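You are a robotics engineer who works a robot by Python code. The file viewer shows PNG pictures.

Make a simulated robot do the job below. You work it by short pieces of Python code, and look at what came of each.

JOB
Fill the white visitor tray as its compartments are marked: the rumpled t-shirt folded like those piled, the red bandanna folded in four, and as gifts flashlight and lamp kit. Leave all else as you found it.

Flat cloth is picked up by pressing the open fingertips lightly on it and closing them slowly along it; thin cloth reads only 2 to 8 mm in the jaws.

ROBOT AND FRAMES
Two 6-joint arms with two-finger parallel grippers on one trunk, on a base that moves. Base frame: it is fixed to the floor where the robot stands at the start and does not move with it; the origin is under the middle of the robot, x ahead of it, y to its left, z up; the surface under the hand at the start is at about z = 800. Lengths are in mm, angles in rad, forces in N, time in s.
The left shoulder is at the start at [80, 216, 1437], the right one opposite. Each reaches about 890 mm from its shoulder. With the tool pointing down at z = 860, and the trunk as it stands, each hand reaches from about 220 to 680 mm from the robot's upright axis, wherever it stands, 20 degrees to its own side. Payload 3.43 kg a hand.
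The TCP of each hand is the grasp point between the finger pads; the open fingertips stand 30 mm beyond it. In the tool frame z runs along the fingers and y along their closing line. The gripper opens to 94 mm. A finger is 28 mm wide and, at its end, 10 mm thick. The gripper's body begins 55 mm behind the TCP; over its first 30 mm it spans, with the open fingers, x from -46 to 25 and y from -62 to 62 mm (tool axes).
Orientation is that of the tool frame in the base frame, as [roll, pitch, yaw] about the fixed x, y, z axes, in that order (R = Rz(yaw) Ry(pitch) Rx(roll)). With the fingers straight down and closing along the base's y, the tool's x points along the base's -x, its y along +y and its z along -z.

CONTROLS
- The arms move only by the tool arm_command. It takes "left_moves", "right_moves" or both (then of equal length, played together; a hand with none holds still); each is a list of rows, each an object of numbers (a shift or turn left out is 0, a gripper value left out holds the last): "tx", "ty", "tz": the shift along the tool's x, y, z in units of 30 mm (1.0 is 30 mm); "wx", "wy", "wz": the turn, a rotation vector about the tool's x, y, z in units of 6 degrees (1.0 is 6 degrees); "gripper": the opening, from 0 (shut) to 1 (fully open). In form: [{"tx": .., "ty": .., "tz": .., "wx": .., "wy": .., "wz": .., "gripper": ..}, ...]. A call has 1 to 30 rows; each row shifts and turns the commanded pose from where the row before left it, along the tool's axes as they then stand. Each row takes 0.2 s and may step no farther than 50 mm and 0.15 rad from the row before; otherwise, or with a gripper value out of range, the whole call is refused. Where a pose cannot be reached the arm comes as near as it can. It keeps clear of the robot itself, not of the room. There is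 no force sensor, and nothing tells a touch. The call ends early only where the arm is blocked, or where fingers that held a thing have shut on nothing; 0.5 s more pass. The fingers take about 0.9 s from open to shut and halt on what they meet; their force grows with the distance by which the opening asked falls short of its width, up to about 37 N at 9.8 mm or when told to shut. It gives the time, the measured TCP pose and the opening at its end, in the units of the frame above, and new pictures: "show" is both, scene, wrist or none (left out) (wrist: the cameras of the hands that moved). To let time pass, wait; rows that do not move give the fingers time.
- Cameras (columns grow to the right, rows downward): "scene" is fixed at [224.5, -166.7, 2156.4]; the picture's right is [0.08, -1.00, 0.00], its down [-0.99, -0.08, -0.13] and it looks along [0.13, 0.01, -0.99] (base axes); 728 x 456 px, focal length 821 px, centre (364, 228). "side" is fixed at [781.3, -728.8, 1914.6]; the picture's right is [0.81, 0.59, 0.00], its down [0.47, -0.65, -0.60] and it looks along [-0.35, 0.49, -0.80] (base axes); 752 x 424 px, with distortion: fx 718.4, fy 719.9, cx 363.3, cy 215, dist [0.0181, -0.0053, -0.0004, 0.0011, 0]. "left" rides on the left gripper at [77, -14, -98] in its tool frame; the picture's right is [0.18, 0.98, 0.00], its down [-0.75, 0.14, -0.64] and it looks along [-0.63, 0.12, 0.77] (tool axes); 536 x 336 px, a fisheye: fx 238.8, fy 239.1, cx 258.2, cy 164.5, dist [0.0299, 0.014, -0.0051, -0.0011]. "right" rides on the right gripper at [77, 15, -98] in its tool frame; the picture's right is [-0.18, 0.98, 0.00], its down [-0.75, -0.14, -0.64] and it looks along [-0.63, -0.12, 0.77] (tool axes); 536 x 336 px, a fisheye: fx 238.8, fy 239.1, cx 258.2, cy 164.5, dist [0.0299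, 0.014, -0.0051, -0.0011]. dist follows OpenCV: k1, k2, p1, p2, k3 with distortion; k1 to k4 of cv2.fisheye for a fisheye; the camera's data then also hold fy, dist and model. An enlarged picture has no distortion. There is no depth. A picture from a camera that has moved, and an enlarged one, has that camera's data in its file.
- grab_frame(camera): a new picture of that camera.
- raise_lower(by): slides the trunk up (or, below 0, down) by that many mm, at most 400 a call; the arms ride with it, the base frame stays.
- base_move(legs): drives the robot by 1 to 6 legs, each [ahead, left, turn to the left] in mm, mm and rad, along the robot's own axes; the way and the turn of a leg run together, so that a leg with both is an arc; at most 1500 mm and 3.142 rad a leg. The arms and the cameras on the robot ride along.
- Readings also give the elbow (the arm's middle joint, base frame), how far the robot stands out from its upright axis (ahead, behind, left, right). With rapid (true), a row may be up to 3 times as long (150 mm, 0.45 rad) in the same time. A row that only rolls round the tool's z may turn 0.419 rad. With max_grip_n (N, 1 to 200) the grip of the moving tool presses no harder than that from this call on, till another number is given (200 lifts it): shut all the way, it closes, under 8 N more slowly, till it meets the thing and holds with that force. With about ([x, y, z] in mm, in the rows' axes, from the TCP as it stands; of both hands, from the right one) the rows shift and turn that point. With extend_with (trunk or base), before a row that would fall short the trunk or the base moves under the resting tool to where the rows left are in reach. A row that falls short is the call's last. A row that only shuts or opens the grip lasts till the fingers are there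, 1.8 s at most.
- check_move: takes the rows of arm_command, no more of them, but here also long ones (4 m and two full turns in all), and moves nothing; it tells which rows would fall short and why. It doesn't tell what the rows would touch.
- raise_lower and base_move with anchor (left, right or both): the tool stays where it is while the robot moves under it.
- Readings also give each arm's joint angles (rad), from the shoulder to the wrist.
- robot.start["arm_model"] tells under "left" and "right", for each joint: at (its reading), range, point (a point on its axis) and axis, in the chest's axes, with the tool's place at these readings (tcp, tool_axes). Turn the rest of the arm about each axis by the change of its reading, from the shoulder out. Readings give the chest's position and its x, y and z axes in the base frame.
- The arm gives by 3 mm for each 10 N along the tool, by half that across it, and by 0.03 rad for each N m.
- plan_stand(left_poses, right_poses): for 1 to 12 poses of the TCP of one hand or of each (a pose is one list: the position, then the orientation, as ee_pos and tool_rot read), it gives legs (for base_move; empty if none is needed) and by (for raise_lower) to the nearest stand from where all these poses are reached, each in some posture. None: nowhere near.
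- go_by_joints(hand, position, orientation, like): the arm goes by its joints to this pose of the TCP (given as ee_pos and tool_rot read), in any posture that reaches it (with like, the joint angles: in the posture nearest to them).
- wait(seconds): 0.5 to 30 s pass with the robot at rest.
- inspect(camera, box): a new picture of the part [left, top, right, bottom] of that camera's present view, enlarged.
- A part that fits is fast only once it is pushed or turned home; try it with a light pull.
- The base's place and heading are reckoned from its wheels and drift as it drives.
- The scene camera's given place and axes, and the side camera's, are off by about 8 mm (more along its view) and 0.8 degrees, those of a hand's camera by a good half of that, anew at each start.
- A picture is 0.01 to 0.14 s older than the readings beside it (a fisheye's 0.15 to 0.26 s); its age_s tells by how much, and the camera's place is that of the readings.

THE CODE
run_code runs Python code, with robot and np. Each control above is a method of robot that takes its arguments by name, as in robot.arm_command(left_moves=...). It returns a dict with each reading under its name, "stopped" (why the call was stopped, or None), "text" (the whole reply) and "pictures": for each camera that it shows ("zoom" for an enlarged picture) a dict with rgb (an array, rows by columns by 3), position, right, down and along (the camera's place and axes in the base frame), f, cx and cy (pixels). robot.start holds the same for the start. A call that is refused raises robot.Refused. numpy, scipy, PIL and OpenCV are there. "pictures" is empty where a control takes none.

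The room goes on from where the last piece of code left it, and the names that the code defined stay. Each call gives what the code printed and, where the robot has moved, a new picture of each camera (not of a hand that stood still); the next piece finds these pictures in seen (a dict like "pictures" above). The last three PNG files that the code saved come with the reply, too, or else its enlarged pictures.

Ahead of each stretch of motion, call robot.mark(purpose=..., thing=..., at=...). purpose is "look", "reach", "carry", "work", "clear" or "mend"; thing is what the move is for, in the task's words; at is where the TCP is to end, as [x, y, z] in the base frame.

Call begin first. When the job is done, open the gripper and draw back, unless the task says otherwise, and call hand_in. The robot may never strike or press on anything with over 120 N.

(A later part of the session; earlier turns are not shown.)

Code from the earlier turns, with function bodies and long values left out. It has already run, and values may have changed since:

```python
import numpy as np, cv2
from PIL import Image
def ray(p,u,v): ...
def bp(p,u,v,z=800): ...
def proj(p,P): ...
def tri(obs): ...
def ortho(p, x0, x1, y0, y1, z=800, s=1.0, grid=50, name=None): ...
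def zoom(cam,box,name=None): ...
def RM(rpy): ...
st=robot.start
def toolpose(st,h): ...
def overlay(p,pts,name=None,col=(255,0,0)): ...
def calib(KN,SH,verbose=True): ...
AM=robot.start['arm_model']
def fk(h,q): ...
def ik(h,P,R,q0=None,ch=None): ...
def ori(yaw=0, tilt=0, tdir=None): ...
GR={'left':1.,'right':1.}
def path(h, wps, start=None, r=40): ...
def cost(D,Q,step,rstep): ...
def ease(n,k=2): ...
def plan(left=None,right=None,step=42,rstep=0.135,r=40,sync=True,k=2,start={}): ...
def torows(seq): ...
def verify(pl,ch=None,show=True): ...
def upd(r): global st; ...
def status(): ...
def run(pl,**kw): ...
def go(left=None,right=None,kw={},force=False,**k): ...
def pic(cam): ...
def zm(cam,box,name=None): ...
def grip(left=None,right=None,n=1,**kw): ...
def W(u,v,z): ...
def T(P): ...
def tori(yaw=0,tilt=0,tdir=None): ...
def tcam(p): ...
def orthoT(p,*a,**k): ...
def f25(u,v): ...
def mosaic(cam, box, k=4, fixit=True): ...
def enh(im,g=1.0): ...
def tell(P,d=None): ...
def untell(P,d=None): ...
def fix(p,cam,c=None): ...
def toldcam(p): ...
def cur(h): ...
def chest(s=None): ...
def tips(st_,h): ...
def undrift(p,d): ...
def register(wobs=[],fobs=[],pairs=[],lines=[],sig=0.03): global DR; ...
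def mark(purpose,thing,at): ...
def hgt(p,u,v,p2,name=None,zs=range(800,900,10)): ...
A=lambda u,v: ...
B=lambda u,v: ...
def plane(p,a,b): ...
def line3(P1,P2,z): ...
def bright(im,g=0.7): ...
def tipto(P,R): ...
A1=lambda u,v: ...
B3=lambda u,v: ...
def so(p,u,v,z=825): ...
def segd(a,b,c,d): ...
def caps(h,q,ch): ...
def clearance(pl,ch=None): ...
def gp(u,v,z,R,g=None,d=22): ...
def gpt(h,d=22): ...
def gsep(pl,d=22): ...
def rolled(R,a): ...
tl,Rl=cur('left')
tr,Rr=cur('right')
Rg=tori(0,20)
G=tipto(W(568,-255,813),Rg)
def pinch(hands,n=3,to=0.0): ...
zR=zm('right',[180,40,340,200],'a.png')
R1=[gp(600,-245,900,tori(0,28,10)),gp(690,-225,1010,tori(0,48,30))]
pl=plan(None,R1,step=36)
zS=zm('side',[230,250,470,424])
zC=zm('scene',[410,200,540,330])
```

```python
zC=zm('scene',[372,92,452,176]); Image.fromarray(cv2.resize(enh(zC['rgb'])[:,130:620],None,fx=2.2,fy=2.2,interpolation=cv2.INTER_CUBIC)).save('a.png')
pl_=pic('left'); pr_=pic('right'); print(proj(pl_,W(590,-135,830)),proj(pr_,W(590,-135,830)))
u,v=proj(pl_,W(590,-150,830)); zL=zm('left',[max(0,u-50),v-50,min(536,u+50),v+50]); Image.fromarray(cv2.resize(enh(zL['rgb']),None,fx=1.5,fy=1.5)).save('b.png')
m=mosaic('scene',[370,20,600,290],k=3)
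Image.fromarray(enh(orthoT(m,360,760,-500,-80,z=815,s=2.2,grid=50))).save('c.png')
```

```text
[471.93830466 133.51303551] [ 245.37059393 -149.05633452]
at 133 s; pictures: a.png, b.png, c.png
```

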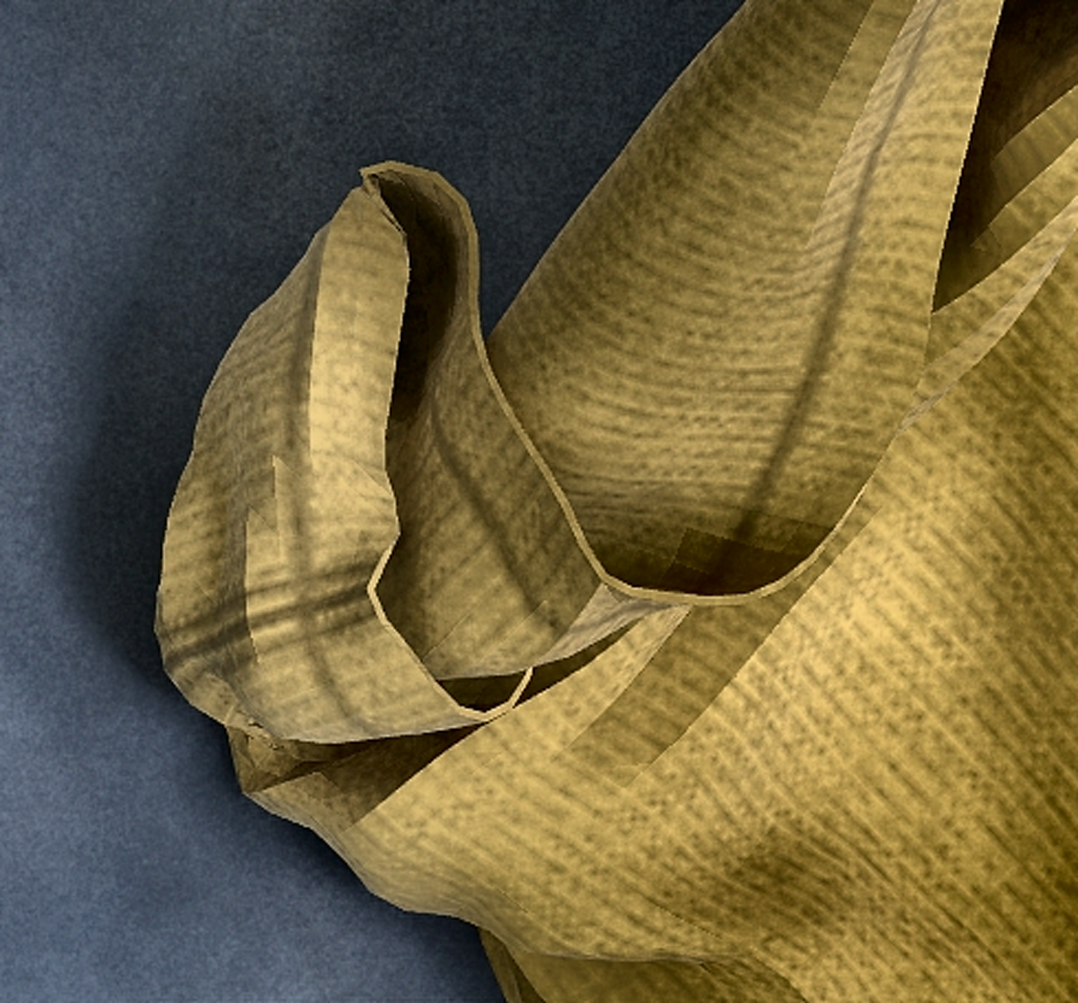

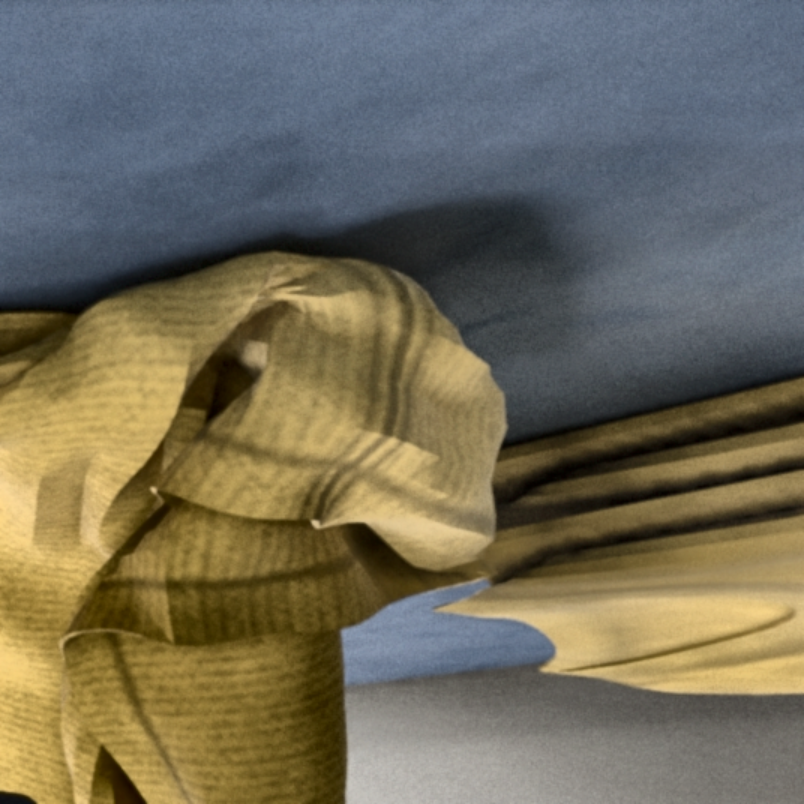

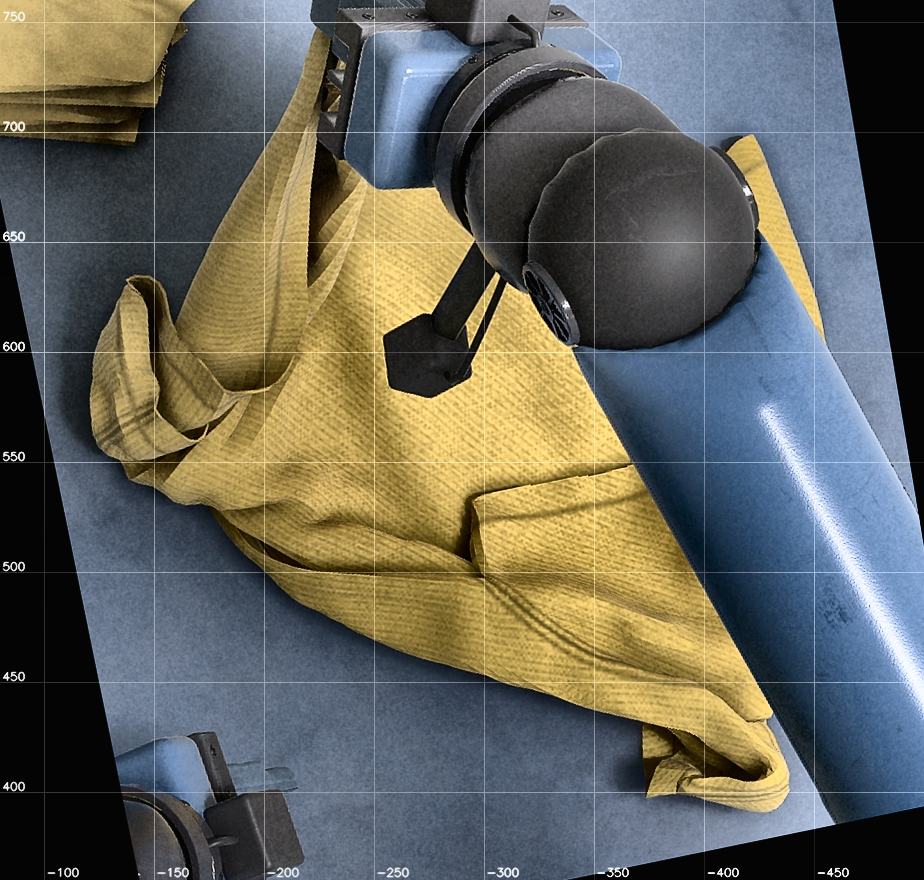

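```python
A=lambda u,v:(zC,u/2.2+130,v/2.2); B=lambda u,v:(zL,u/1.5,v/1.5)
for n,o in dict(end=[A(372,587),B(317,524)],line=[A(310,600),B(350,470)],s2=[A(245,620),B(397,435)],s3=[A(168,655),B(408,330)],nearhem=[A(490,715),B(153,490)],farhem=[A(398,530),B(362,524)],fartip=[A(365,175),B(485,580)],inner=[A(605,578),B(65,638)]).items():
    X,e=tri(o); print(n,T(X).round(1),np.round(e,1))
```

```text
end [ 563.3 -148.4  862.6] [2.1 2.1]
line [ 562.1 -140.6  853.2] [2. 2.]
s2 [ 558.3 -132.3  850.1] [2.2 2.2]
s3 [ 555.8 -123.9  830.1] [1.1 1.1]
nearhem [ 552.3 -168.7  849.2] [1.1 1.1]
farhem [ 572.8 -147.3  861.1] [5.2 5.2]
fartip [ 618.1 -137.3  864.9] [1.1 1.1]
inner [ 562.8 -187.8  879. ] [8.1 8.1]
at 133 s; pictures: none, as the robot has not moved
```

```python
Rg=tori(30); G=tipto(W(555,-134,830),Rg)
mark('reach','t-shirt hem corner',G)
pl=plan([(W(470,-140,935),tori(-15,12,-60),0.47),(G+[0,0,60],Rg,0.47)],None,step=44)
if verify(pl) and clearance(pl)>15: run(pl)
zR=zm('left',[160,0,360,200])
Image.fromarray(cv2.resize(overlay(zR,[G+Rg@np.array([x,s*22,30-dz]) for x in(-14,14) for s in(-1,1) for dz in (0,30)]),None,fx=1.5,fy=1.5)).save('a.png')
```

```text
left rows 16 maxerr 0.0 bad [] qmin [ 0.06 -0.37  0.    1.56 -0.   -1.79 -1.45] qmax [ 0.26  0.23  0.    2.05  0.49 -1.63  0.48] dq 0.15 elbow end [ 217. -175. 1092.]
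arm gap [156, 154, 151, 148, 141, 131, 121, 112, 97, 82, 68, 57, 47, 42, 42, 35, 30] lowest body z 933
left at [ 534.12187356 -202.01118799  919.        ] err [ 0.1  0.  -1. ] rot err 0.007 w 44.9
at 137 s; pictures: scene, left, side, a.png
```

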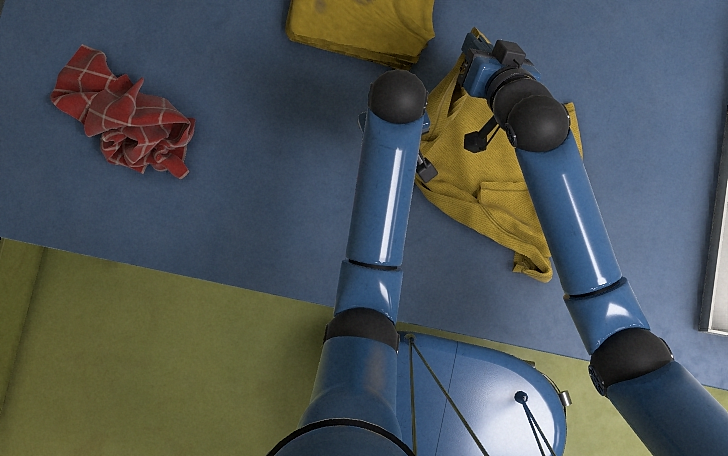

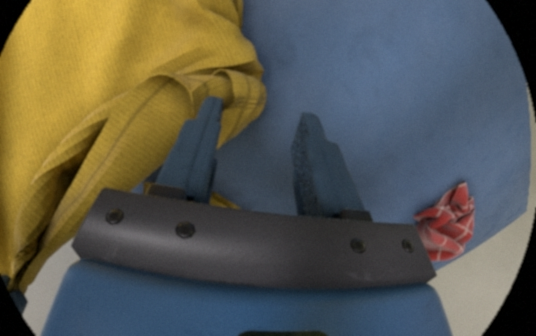

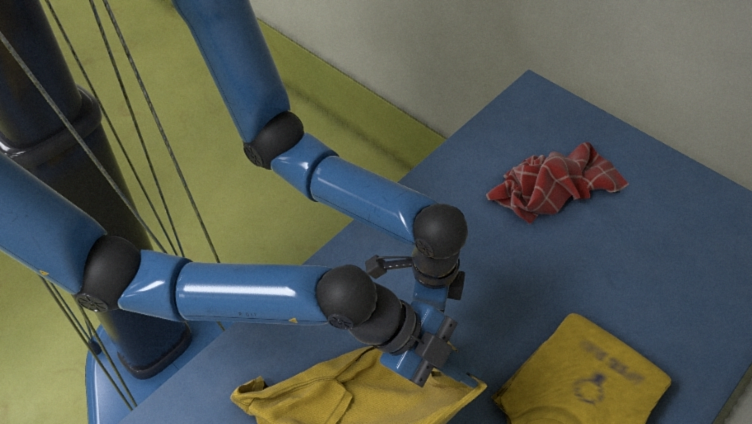

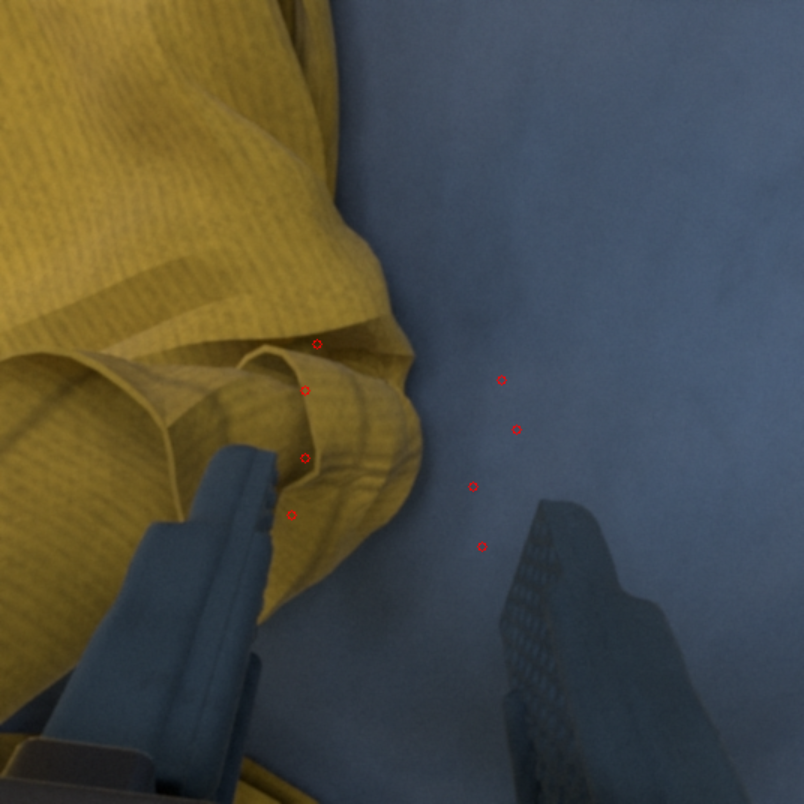

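```python
G2=G+Rg@np.array([3,-9,0])
go(left=[(G2+[0,0,36],Rg,0.47),(G2,Rg,0.47)],step=22,r=8)
zR=zm('left',[170,30,350,210],'a.png')
pinch(['left'],n=2)
zR=zm('left',[170,30,350,210],'b.png')
```

```text
left at [ 534.95594706 -211.64987677  860.5       ] err [ 0.2 -0.2  0.5] rot err 0.006 w 44.9
pinch None 140.3 2.0 2.6 [ 557.1 -143.2  859.9] [ 676.4 -232.5 1023.8]
at 140 s; pictures: scene, left, side, a.png, b.png
```

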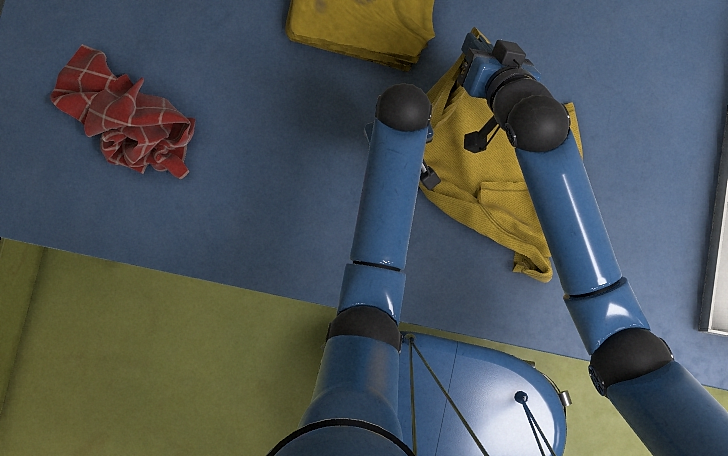

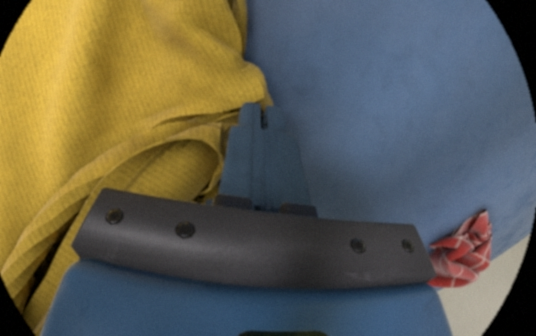

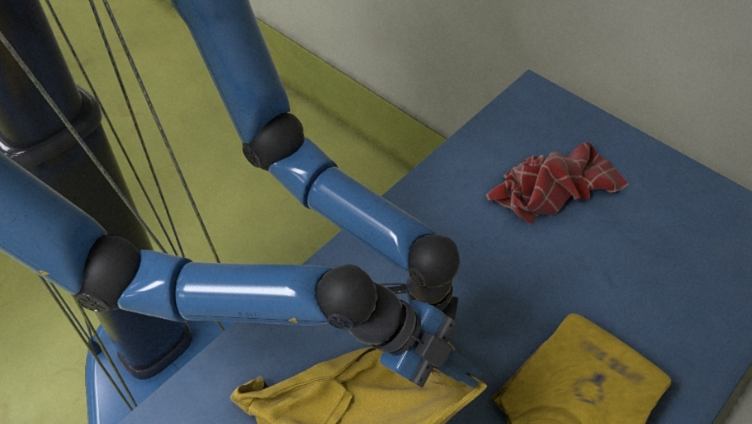

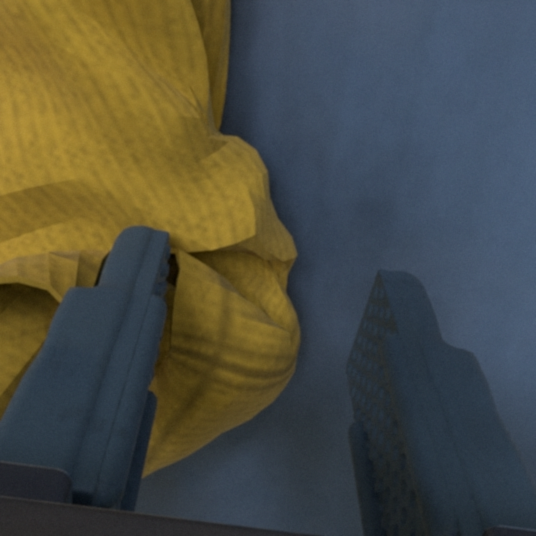

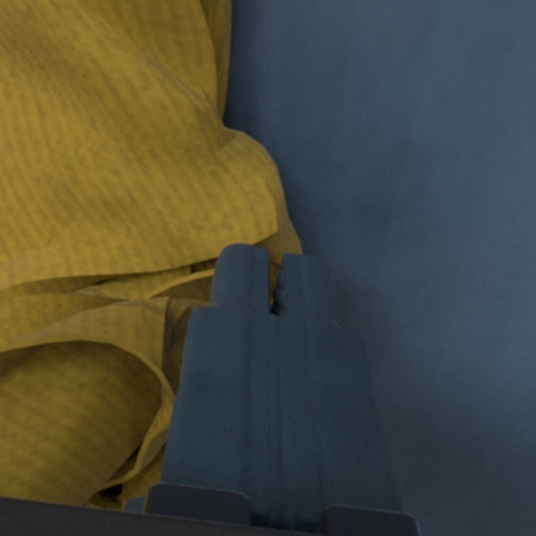

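```python
L1=[gp(510,-150,915,tori(45,8,-80)),gp(400,-200,1005,tori(80,28,-80))]
mark('work','t-shirt hem',L1[-1][0])
pl=plan(L1,None,step=32)
if verify(pl) and clearance(pl)>10: run(pl)
print(gpt('left'),gpt('right'))
ps=pic('side'); u,v=proj(ps,W(*gpt('left'))); zS=zm('side',[u-50,v-30,u+70,v+45],'a.png')
ps=pic('scene'); u,v=proj(ps,W(*gpt('left'))); zC=zm('scene',[u-60,v-50,u+60,v+25],'b.png')
zR=zm('left',[190,30,340,180],'c.png')
```

```text
left rows 11 maxerr 8.4 bad [8, 9, 10, 11] qmin [ 0.04 -0.19  0.    1.36 -0.   -2.01  0.5 ] qmax [ 0.23  0.23  0.    2.29  0.55 -1.6   1.46] dq 0.13 elbow end [  67. -167. 1074.]
[ 557.04472314 -143.17341942  837.90018598] [ 690.51131858 -224.26570689 1009.07026558]
at 140 s; pictures: a.png, b.png, c.png
```

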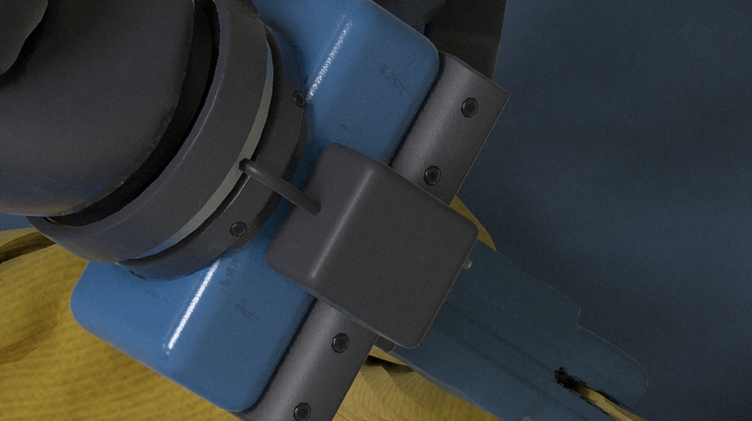

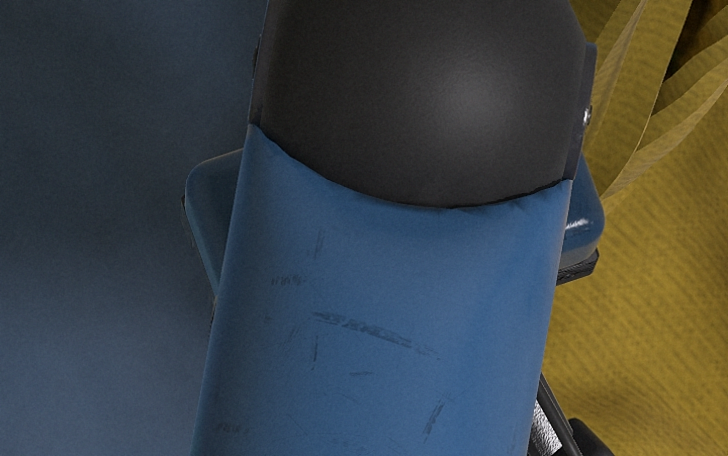

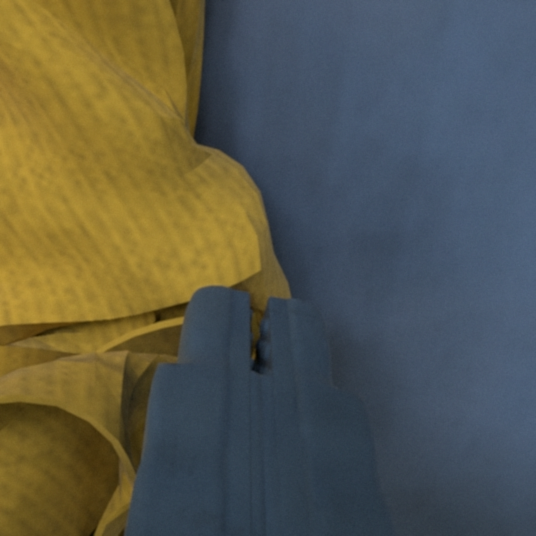

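```python
L1=[gp(515,-150,905,tori(40,14,-40)),gp(410,-205,1000,tori(65,44,-45))]
mark('work','t-shirt hem',L1[-1][0])
pl=plan(L1,None,step=32)
if verify(pl) and clearance(pl)>10: run(pl)
print(gpt('left'),gpt('right'))
ps=pic('side'); u,v=proj(ps,W(*gpt('left'))); zS=zm('side',[u-50,v-30,u+70,v+45],'a.png')
ps=pic('scene'); u,v=proj(ps,W(*gpt('left'))); zC=zm('scene',[u-60,v-50,u+60,v+25],'b.png')
zR=zm('left',[190,30,340,180],'c.png')
```

```text
left rows 10 maxerr 0.0 bad [] qmin [ 0.04 -0.45  0.    1.36 -0.   -1.67  0.5 ] qmax [ 0.34  0.23  0.    2.35  0.67 -1.51  0.92] dq 0.17 elbow end [ -22. -188. 1095.]
arm gap [25, 32, 50, 49, 50, 60, 76, 96, 112, 118, 121] lowest body z 906
left at [ 372.25047803 -242.88527892 1016.2       ] err [ 0.3 -0.5  0.4] rot err 0.007 w 2.0
[ 410.4851044  -205.35405129 1000.35878844] [ 690.38270733 -224.26898169 1009.04558223]
at 144 s; pictures: scene, left, side, a.png, b.png, c.png
```

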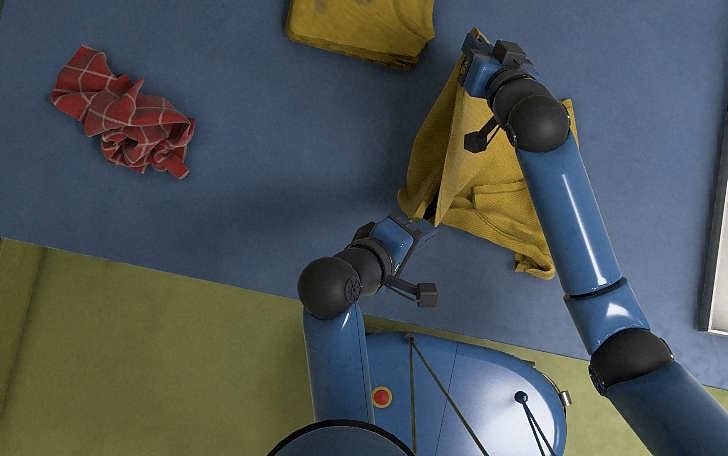

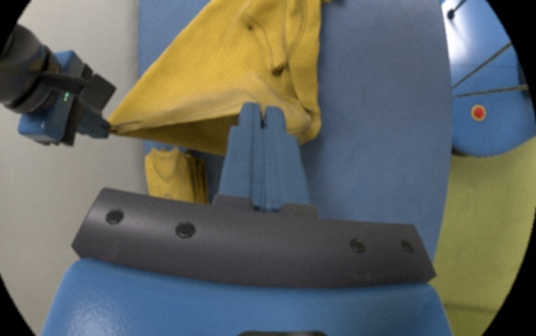

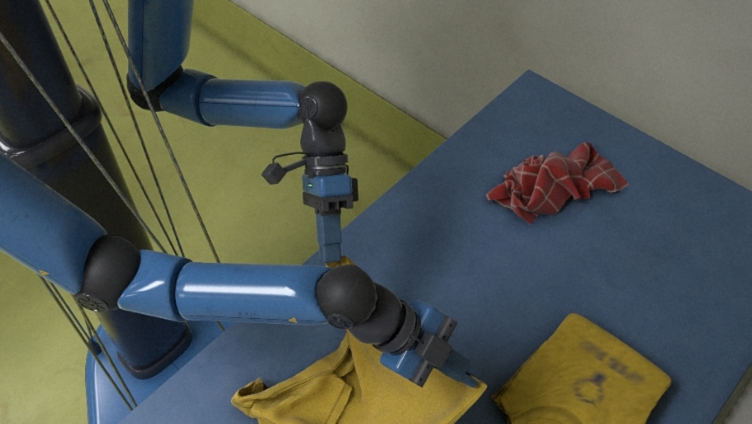

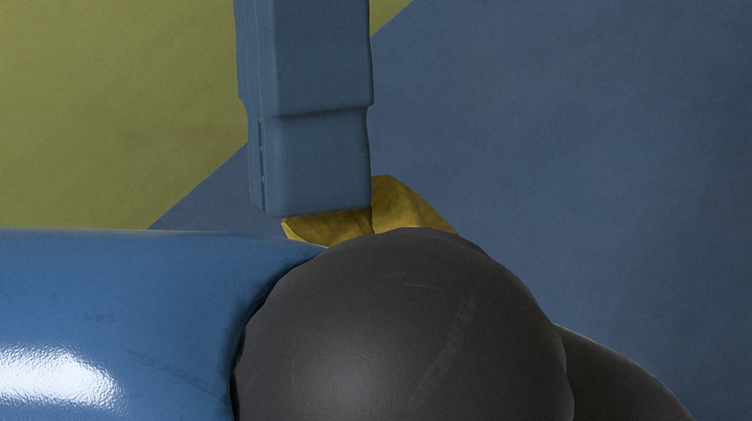

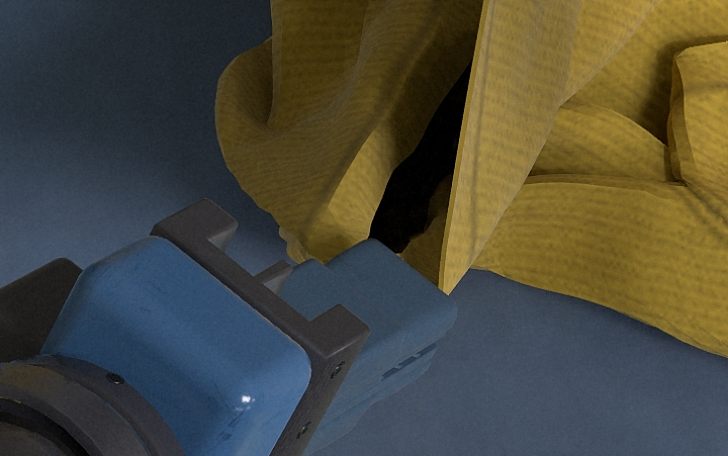

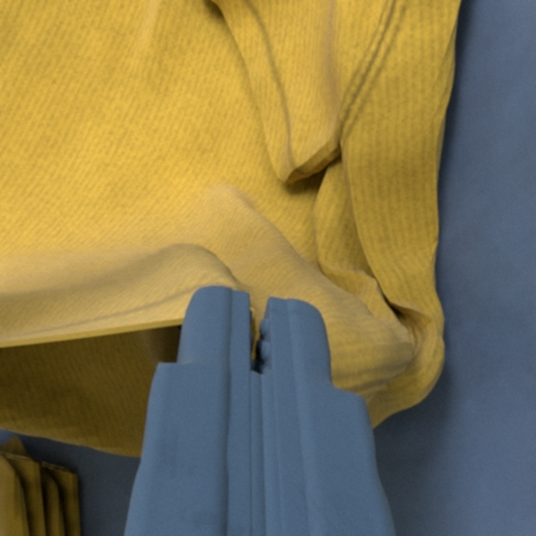

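```python
L1=[gp(415,-310,1160,tori(70,62,-58)),gp(412,-480,1335,tori(75,82,-68))]
R1=[gp(690,-335,1165,tori(0,64,42)),gp(686,-505,1335,tori(0,82,55))]
pl=plan(L1,R1,step=44); ok=verify(pl); g=clearance(pl); gsep(pl)
s1={h:pl[h][-1][:2] for h in pl}
L2=[gp(405,-400,1230,tori(75,72,-62)),gp(395,-280,1080,tori(75,55,-55))]
R2=[gp(680,-415,1230,tori(0,72,50)),gp(670,-287,1080,tori(0,58,45))]
pl2=plan(L2,R2,step=40,start=s1); ok&=verify(pl2); g=min(g,clearance(pl2))
ch2=(chest()[0]-[0,0,130],chest()[1]); s2={h:(pl2[h][-1][0]-[0,0,130],pl2[h][-1][1]) for h in pl}
L3=[gp(390,-190,880,tori(78,40,-62)),gp(385,-100,822,tori(80,28,-70))]
R3=[gp(665,-192,880,tori(0,52,45)),gp(660,-100,826,tori(0,48,45))]
pl3=plan(L3,R3,step=36,start=s2); ok&=verify(pl3,ch2); g=min(g,clearance(pl3,ch2))
if ok and g>15:
    mark('work','t-shirt',R1[-1][0]); run(pl)
    raw=[robot.inspect(camera=c,box=b)['pictures']['zoom'] for c,b in [('scene',[470,0,728,230])]]
    Image.fromarray(raw[0]['rgb']).save('a.png')
```

```text
left rows 12 maxerr 23.9 bad [5, 6, 7, 8, 9, 10, 11, 12] qmin [-0.47 -0.45  0.    2.36  0.66 -1.59  0.93] qmax [ 0.33  0.16  0.    2.57  0.96 -1.39  2.23] dq 0.14 elbow end [ 177. -220. 1085.]
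right rows 12 maxerr 0.0 bad [] qmin [-0.58  0.36  0.    1.32 -0.03 -1.44  0.26] qmax [ 0.21  0.56  0.    1.91  1.19 -0.95  0.56] dq 0.13 elbow end [ 246. -670. 1151.]
arm gap [120, 120, 120, 120, 121, 120, 118, 117, 117, 119, 123, 128, 131] lowest body z 1014
sep [280, 280, 279, 278, 277, 276, 276, 275, 275, 275, 275, 275, 275]
left rows 11 maxerr 25.3 bad [0, 1, 2, 3, 4, 5, 6, 7, 8] qmin [-0.47 -0.45  0.    2.51  0.73 -1.51  1.36] qmax [ 0.16  0.16  0.    2.57  0.89 -1.36  2.23] dq 0.11 elbow end [ -26. -166. 1095.]
right rows 11 maxerr 0.0 bad [] qmin [-0.38  0.31  0.    1.67  0.41 -1.44  0.24] qmax [ 0.21  0.56  0.    1.92  1.19 -1.06  0.34] dq 0.09 elbow end [ 180. -557. 1105.]
arm gap [131, 128, 123, 118, 115, 114, 115, 117, 119, 121, 120, 119] lowest body z 1018
left rows 9 maxerr 1.2 bad [] qmin [ 0.16 -0.45  0.    2.13  0.53 -2.    1.02] qmax [ 0.61 -0.2   0.    2.51  0.82 -1.51  1.36] dq 0.1 elbow end [  68. -180.  945.]
right rows 9 maxerr 0.0 bad [] qmin [-0.72  0.32  0.    0.82  0.11 -1.06  0.34] qmax [-0.38  0.66  0.    1.67  0.41 -0.65  0.64] dq 0.15 elbow end [ 246. -455. 1043.]
arm gap [119, 119, 119, 119, 119, 119, 119, 115, 110, 108] lowest body z 839
at 144 s; pictures: none, as the robot has not moved
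```

```python
L1=[gp(465,-310,1160,tori(70,60,-68)),gp(480,-480,1335,tori(75,80,-78))]
R1=[gp(740,-335,1165,tori(0,64,40)),gp(754,-505,1335,tori(0,80,52))]
pl=plan(L1,R1,step=44); ok=verify(pl); g=clearance(pl); gsep(pl)
s1={h:pl[h][-1][:2] for h in pl}
L2=[gp(465,-400,1230,tori(75,70,-72)),gp(440,-280,1080,tori(75,54,-62))]
R2=[gp(740,-415,1230,tori(0,72,48)),gp(715,-287,1080,tori(0,60,42))]
pl2=plan(L2,R2,step=40,start=s1); ok&=verify(pl2); g=min(g,clearance(pl2))
ch2=(chest()[0]-[0,0,125],chest()[1]); s2={h:(pl2[h][-1][0]-[0,0,125],pl2[h][-1][1]) for h in pl}
L3=[gp(412,-195,882,tori(78,42,-58)),gp(392,-110,822,tori(80,30,-58))]
R3=[gp(687,-197,882,tori(0,53,42)),gp(667,-110,826,tori(0,48,42))]
pl3=plan(L3,R3,step=36,start=s2); ok&=verify(pl3,ch2); g=min(g,clearance(pl3,ch2))
if ok and g>15:
    mark('work','t-shirt',R1[-1][0]); run(pl)
    raw=[robot.inspect(camera=c,box=b)['pictures']['zoom'] for c,b in [('scene',[470,0,728,230])]]
    Image.fromarray(raw[0]['rgb']).save('a.png')
```

```text
left rows 12 maxerr 0.0 bad [] qmin [-0.31 -0.45  0.    2.33  0.66 -1.75  0.93] qmax [ 0.33  0.34  0.    2.42  1.04 -1.49  2.27] dq 0.17 elbow end [ 240. -234. 1108.]
right rows 12 maxerr 0.0 bad [] qmin [-0.58  0.44  0.    1.32 -0.03 -1.36  0.18] qmax [ 0.17  0.7   0.    1.71  1.11 -0.95  0.56] dq 0.12 elbow end [ 283. -673. 1183.]
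arm gap [120, 120, 119, 119, 119, 120, 122, 125, 124, 124, 126, 127, 128] lowest body z 1014
sep [280, 280, 279, 278, 277, 276, 276, 275, 275, 275, 275, 275, 275]
left rows 11 maxerr 0.0 bad [] qmin [-0.31 -0.25  0.    2.33  0.87 -1.65  1.46] qmax [ 0.17  0.34  0.    2.43  1.   -1.49  2.27] dq 0.11 elbow end [  48. -166. 1077.]
right rows 11 maxerr 0.0 bad [] qmin [-0.37  0.41  0.    1.51  0.42 -1.36  0.17] qmax [ 0.17  0.7   0.    1.7   1.11 -0.95  0.28] dq 0.08 elbow end [ 209. -553. 1119.]
arm gap [128, 127, 125, 121, 119, 119, 120, 121, 119, 117, 116, 115] lowest body z 1018
left rows 9 maxerr 0.0 bad [] qmin [ 0.17 -0.31  0.    2.16  0.55 -1.86  0.99] qmax [ 0.6  -0.25  0.    2.38  0.87 -1.65  1.46] dq 0.07 elbow end [  46. -191.  953.]
right rows 9 maxerr 0.0 bad [] qmin [-0.72  0.41  0.    0.81  0.05 -0.95  0.28] qmax [-0.37  0.66  0.    1.51  0.42 -0.63  0.67] dq 0.14 elbow end [ 247. -456. 1048.]
arm gap [115, 115, 115, 115, 115, 115, 116, 117, 117, 115] lowest body z 840
left at [ 412.9387132  -514.82922079 1338.9       ] err [-1.8 -0.4  0.1] rot err 0.004 w 2.0
right at [ 669.18055976 -610.64261272 1339.6       ] err [-0.7 -0.4  0.8] rot err 0.002 w 2.6
at 147 s; pictures: scene, right, left, side, a.png
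```

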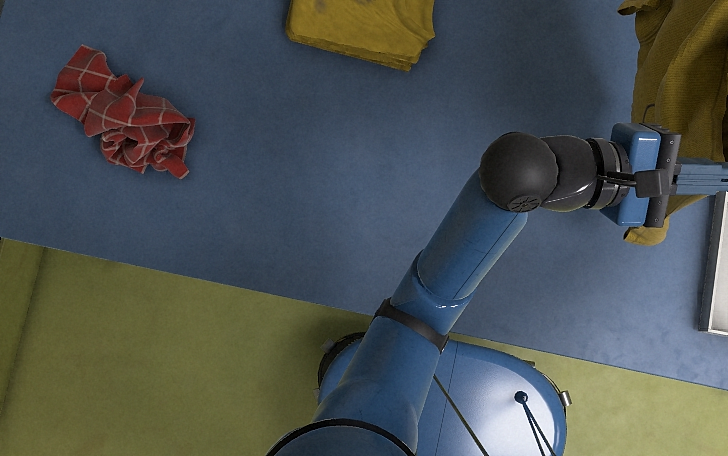

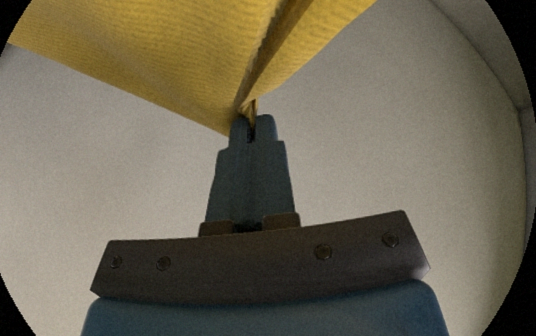

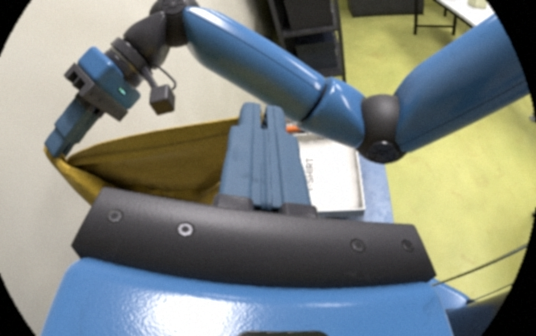

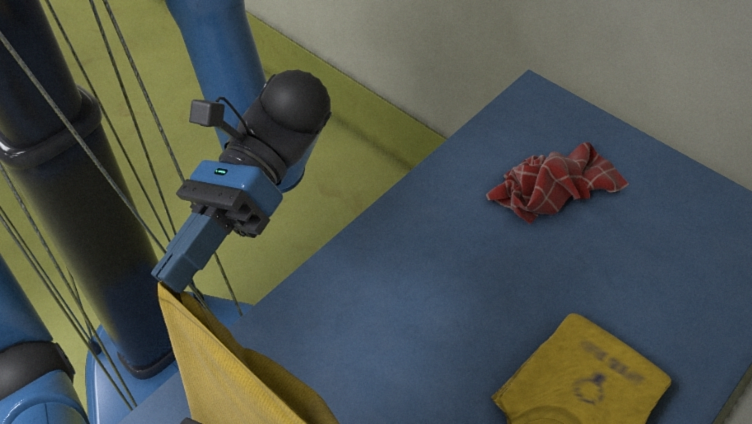

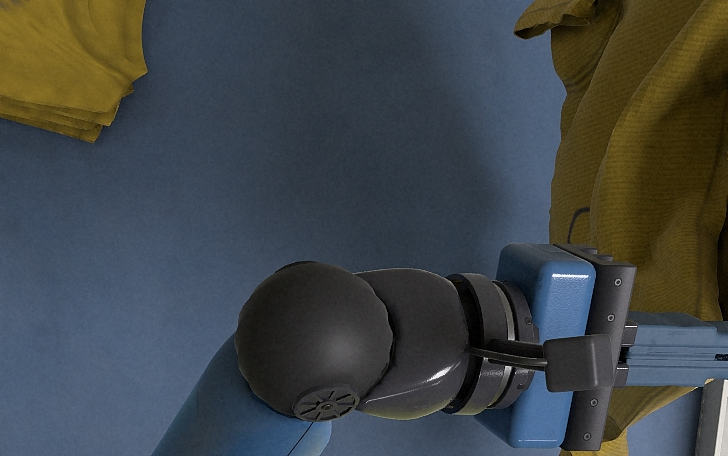

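```python
mark('work','t-shirt',R3[-1][0])
if run(pl2):
    r=robot.raise_lower(by=-125); upd(r)
    pl3=plan(L3,R3,step=36); run(pl3)
status()
```

```text
left at [ 394.36410751 -316.57949437 1092.3       ] err [-1.  -0.6 -0.6] rot err 0.007 w 2.0
right at [ 658.05847377 -384.85636601 1090.7       ] err [-0.  -0.2 -0.3] rot err 0.005 w 2.6
left at [ 370.65538966 -148.056034    840.4       ] err [ 0.  -0.1 -0.7] rot err 0.003 w 1.7
right at [ 633.07582951 -202.47443849  839.8       ] err [-1.6 -1.  -0.9] rot err 0.003 w 2.6
left [ 370.65538966 -148.056034    840.4       ] z [ 0.21 -0.45 -0.87] y [-0.92  0.21 -0.33] w 1.7 q [0.599, -0.269, 0.0, 2.161, 0.546, -1.854, 0.991]
right [ 633.07582951 -202.47443849  839.8       ] z [ 0.61  0.43 -0.67] y [-0.06  0.87  0.5 ] w 2.6 q [-0.717, 0.648, 0.0, 0.822, 0.051, -0.634, 0.663]
t 154.0 base [-19.5, -371.9, -0.115] chest [-19.8, -368.2, 1312.1]
at 154 s; pictures: scene, right, left, side
```

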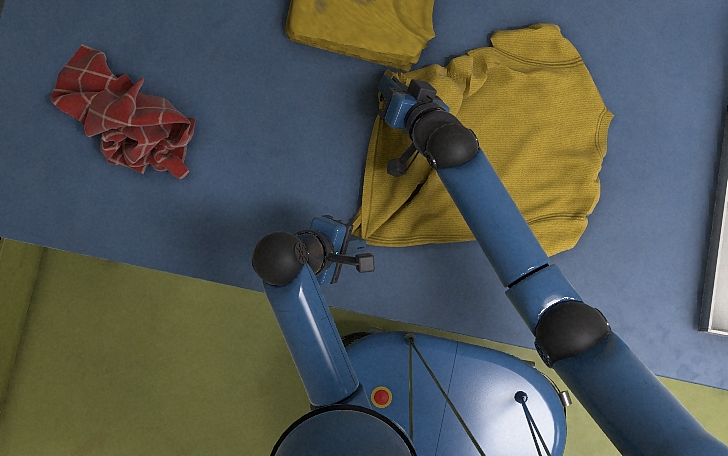

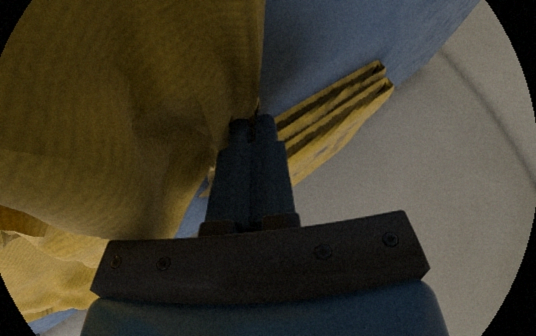

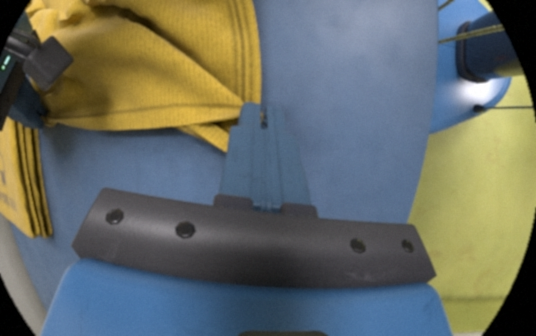

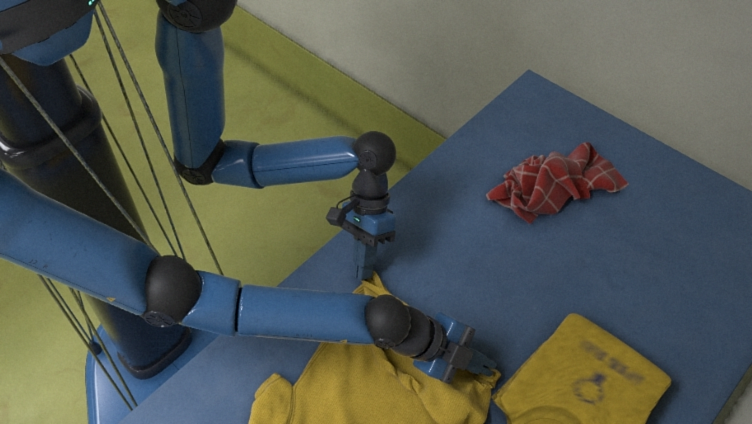

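```python
m=mosaic('scene',[345,10,630,270],k=4)
Image.fromarray(enh(orthoT(m,360,830,-540,-60,z=806,s=2.5,grid=50))).save('a.png')
zC=zm('scene',[560,90,640,200]); Image.fromarray(cv2.resize(enh(zC['rgb'])[:,200:560],None,fx=2,fy=2,interpolation=cv2.INTER_CUBIC)).save('b.png')
zS=zm('side',[330,255,510,424]); Image.fromarray(cv2.resize(enh(zS['rgb']),None,fx=1.8,fy=1.8,interpolation=cv2.INTER_CUBIC)).save('c.png')
```

```text
at 154 s; pictures: a.png, b.png, c.png
```

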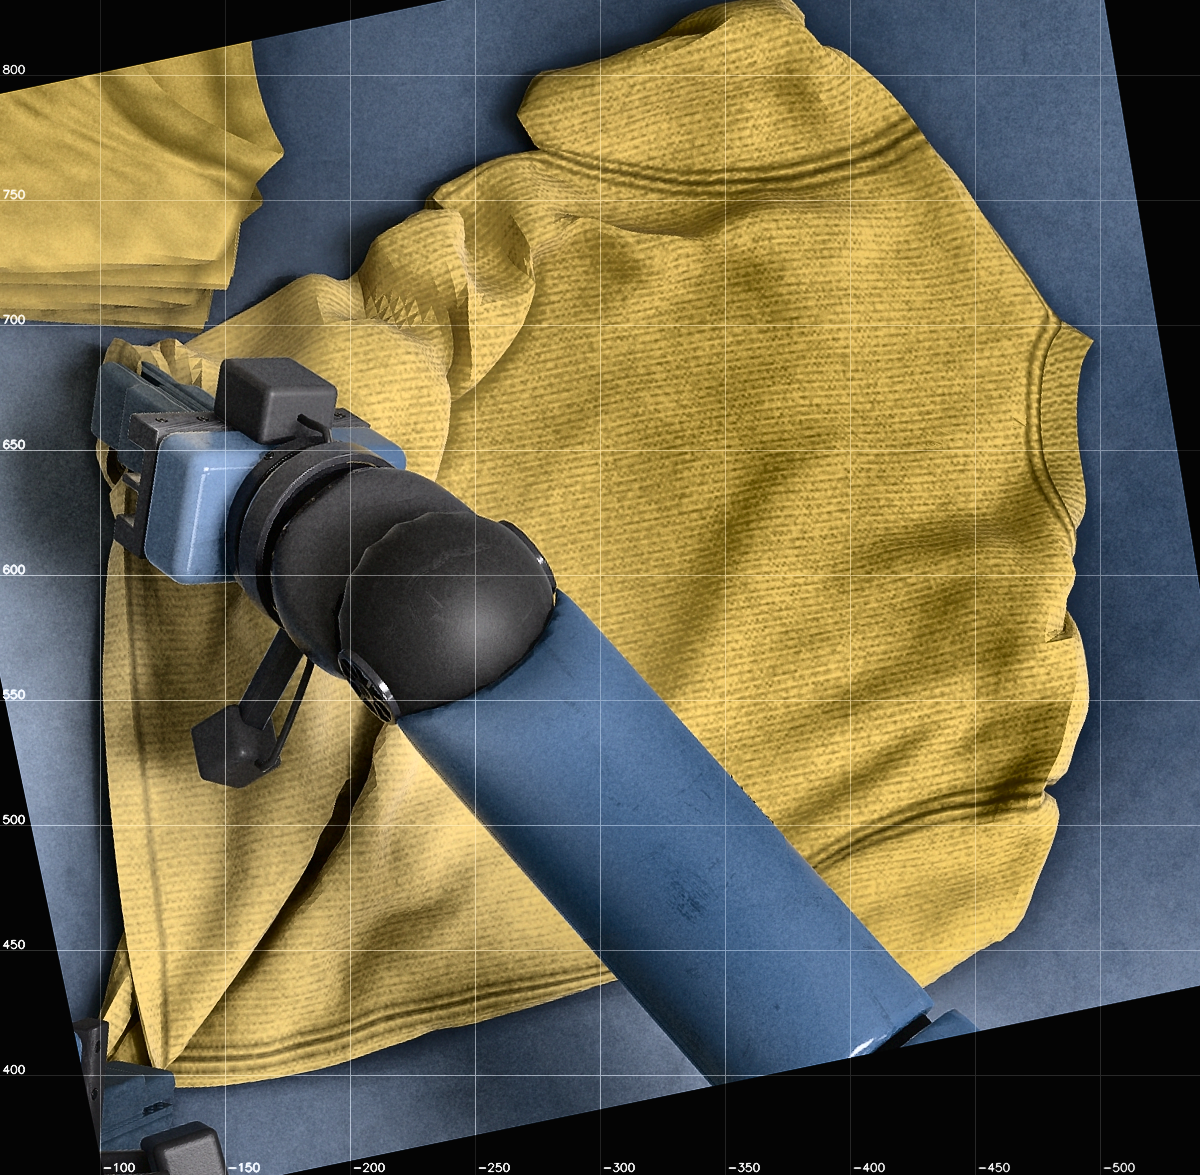

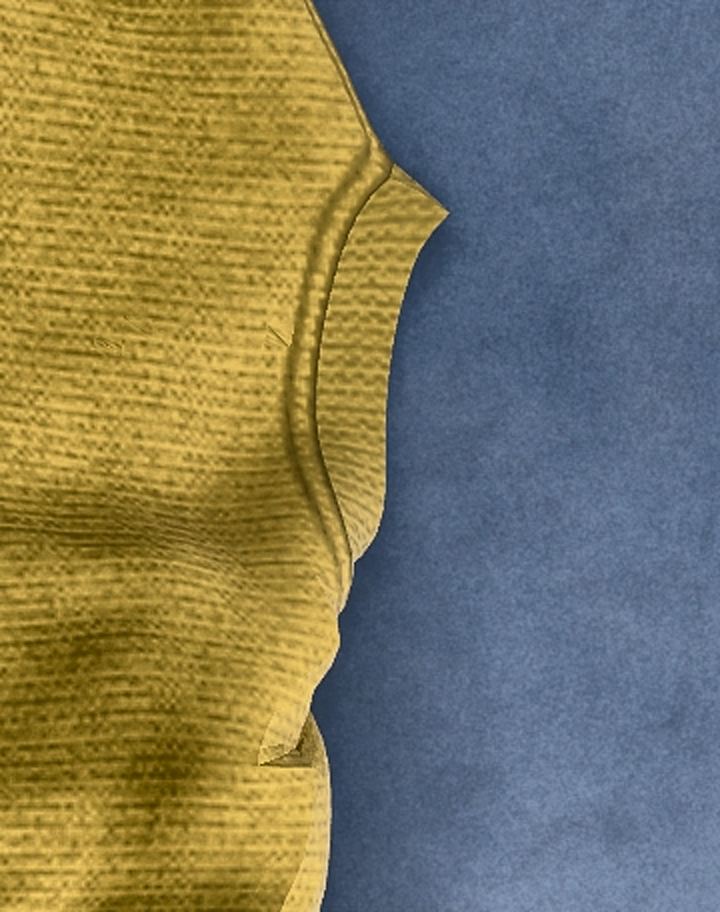

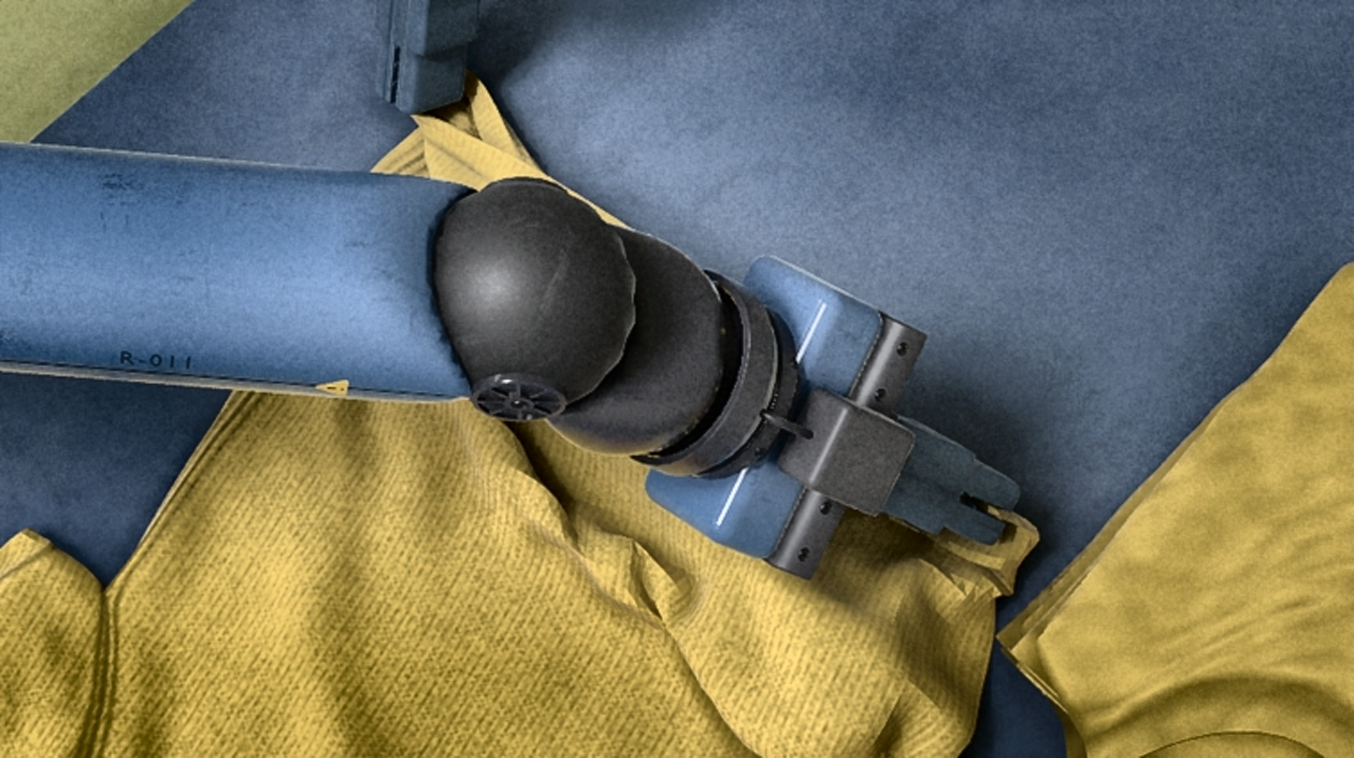

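```python
L3=[gp(362,-75,890,tori(82,30,-58)),gp(345,-35,818,tori(85,26,-62))]
R3=[gp(638,-65,895,tori(3,52,45)),gp(622,-5,824,tori(6,50,47))]
pl=plan(L3,R3,step=26); gsep(pl)
if verify(pl) and clearance(pl)>15:
    mark('work','t-shirt hem',R3[-1][0]); run(pl)
m=mosaic('scene',[290,20,620,290],k=3)
Image.fromarray(enh(orthoT(m,310,830,-520,30,z=806,s=2.2,grid=50))).save('a.png')
```

```text
sep [273, 273, 274, 274, 275, 276, 277, 277, 278, 278]
left rows 9 maxerr 16.6 bad [4, 5, 6, 7, 8, 9] qmin [ 0.6  -0.27  0.    2.13  0.47 -2.01  0.82] qmax [ 0.87 -0.23  0.    2.31  0.59 -1.85  1.  ] dq 0.08 elbow end [  66. -195.  951.]
right rows 9 maxerr 5.7 bad [9] qmin [-0.88  0.63  0.    0.22 -0.08 -0.72  0.66] qmax [-0.72  0.95  0.    0.99  0.05 -0.29  0.81] dq 0.35 elbow end [ 272. -382. 1131.]
at 154 s; pictures: a.png
```

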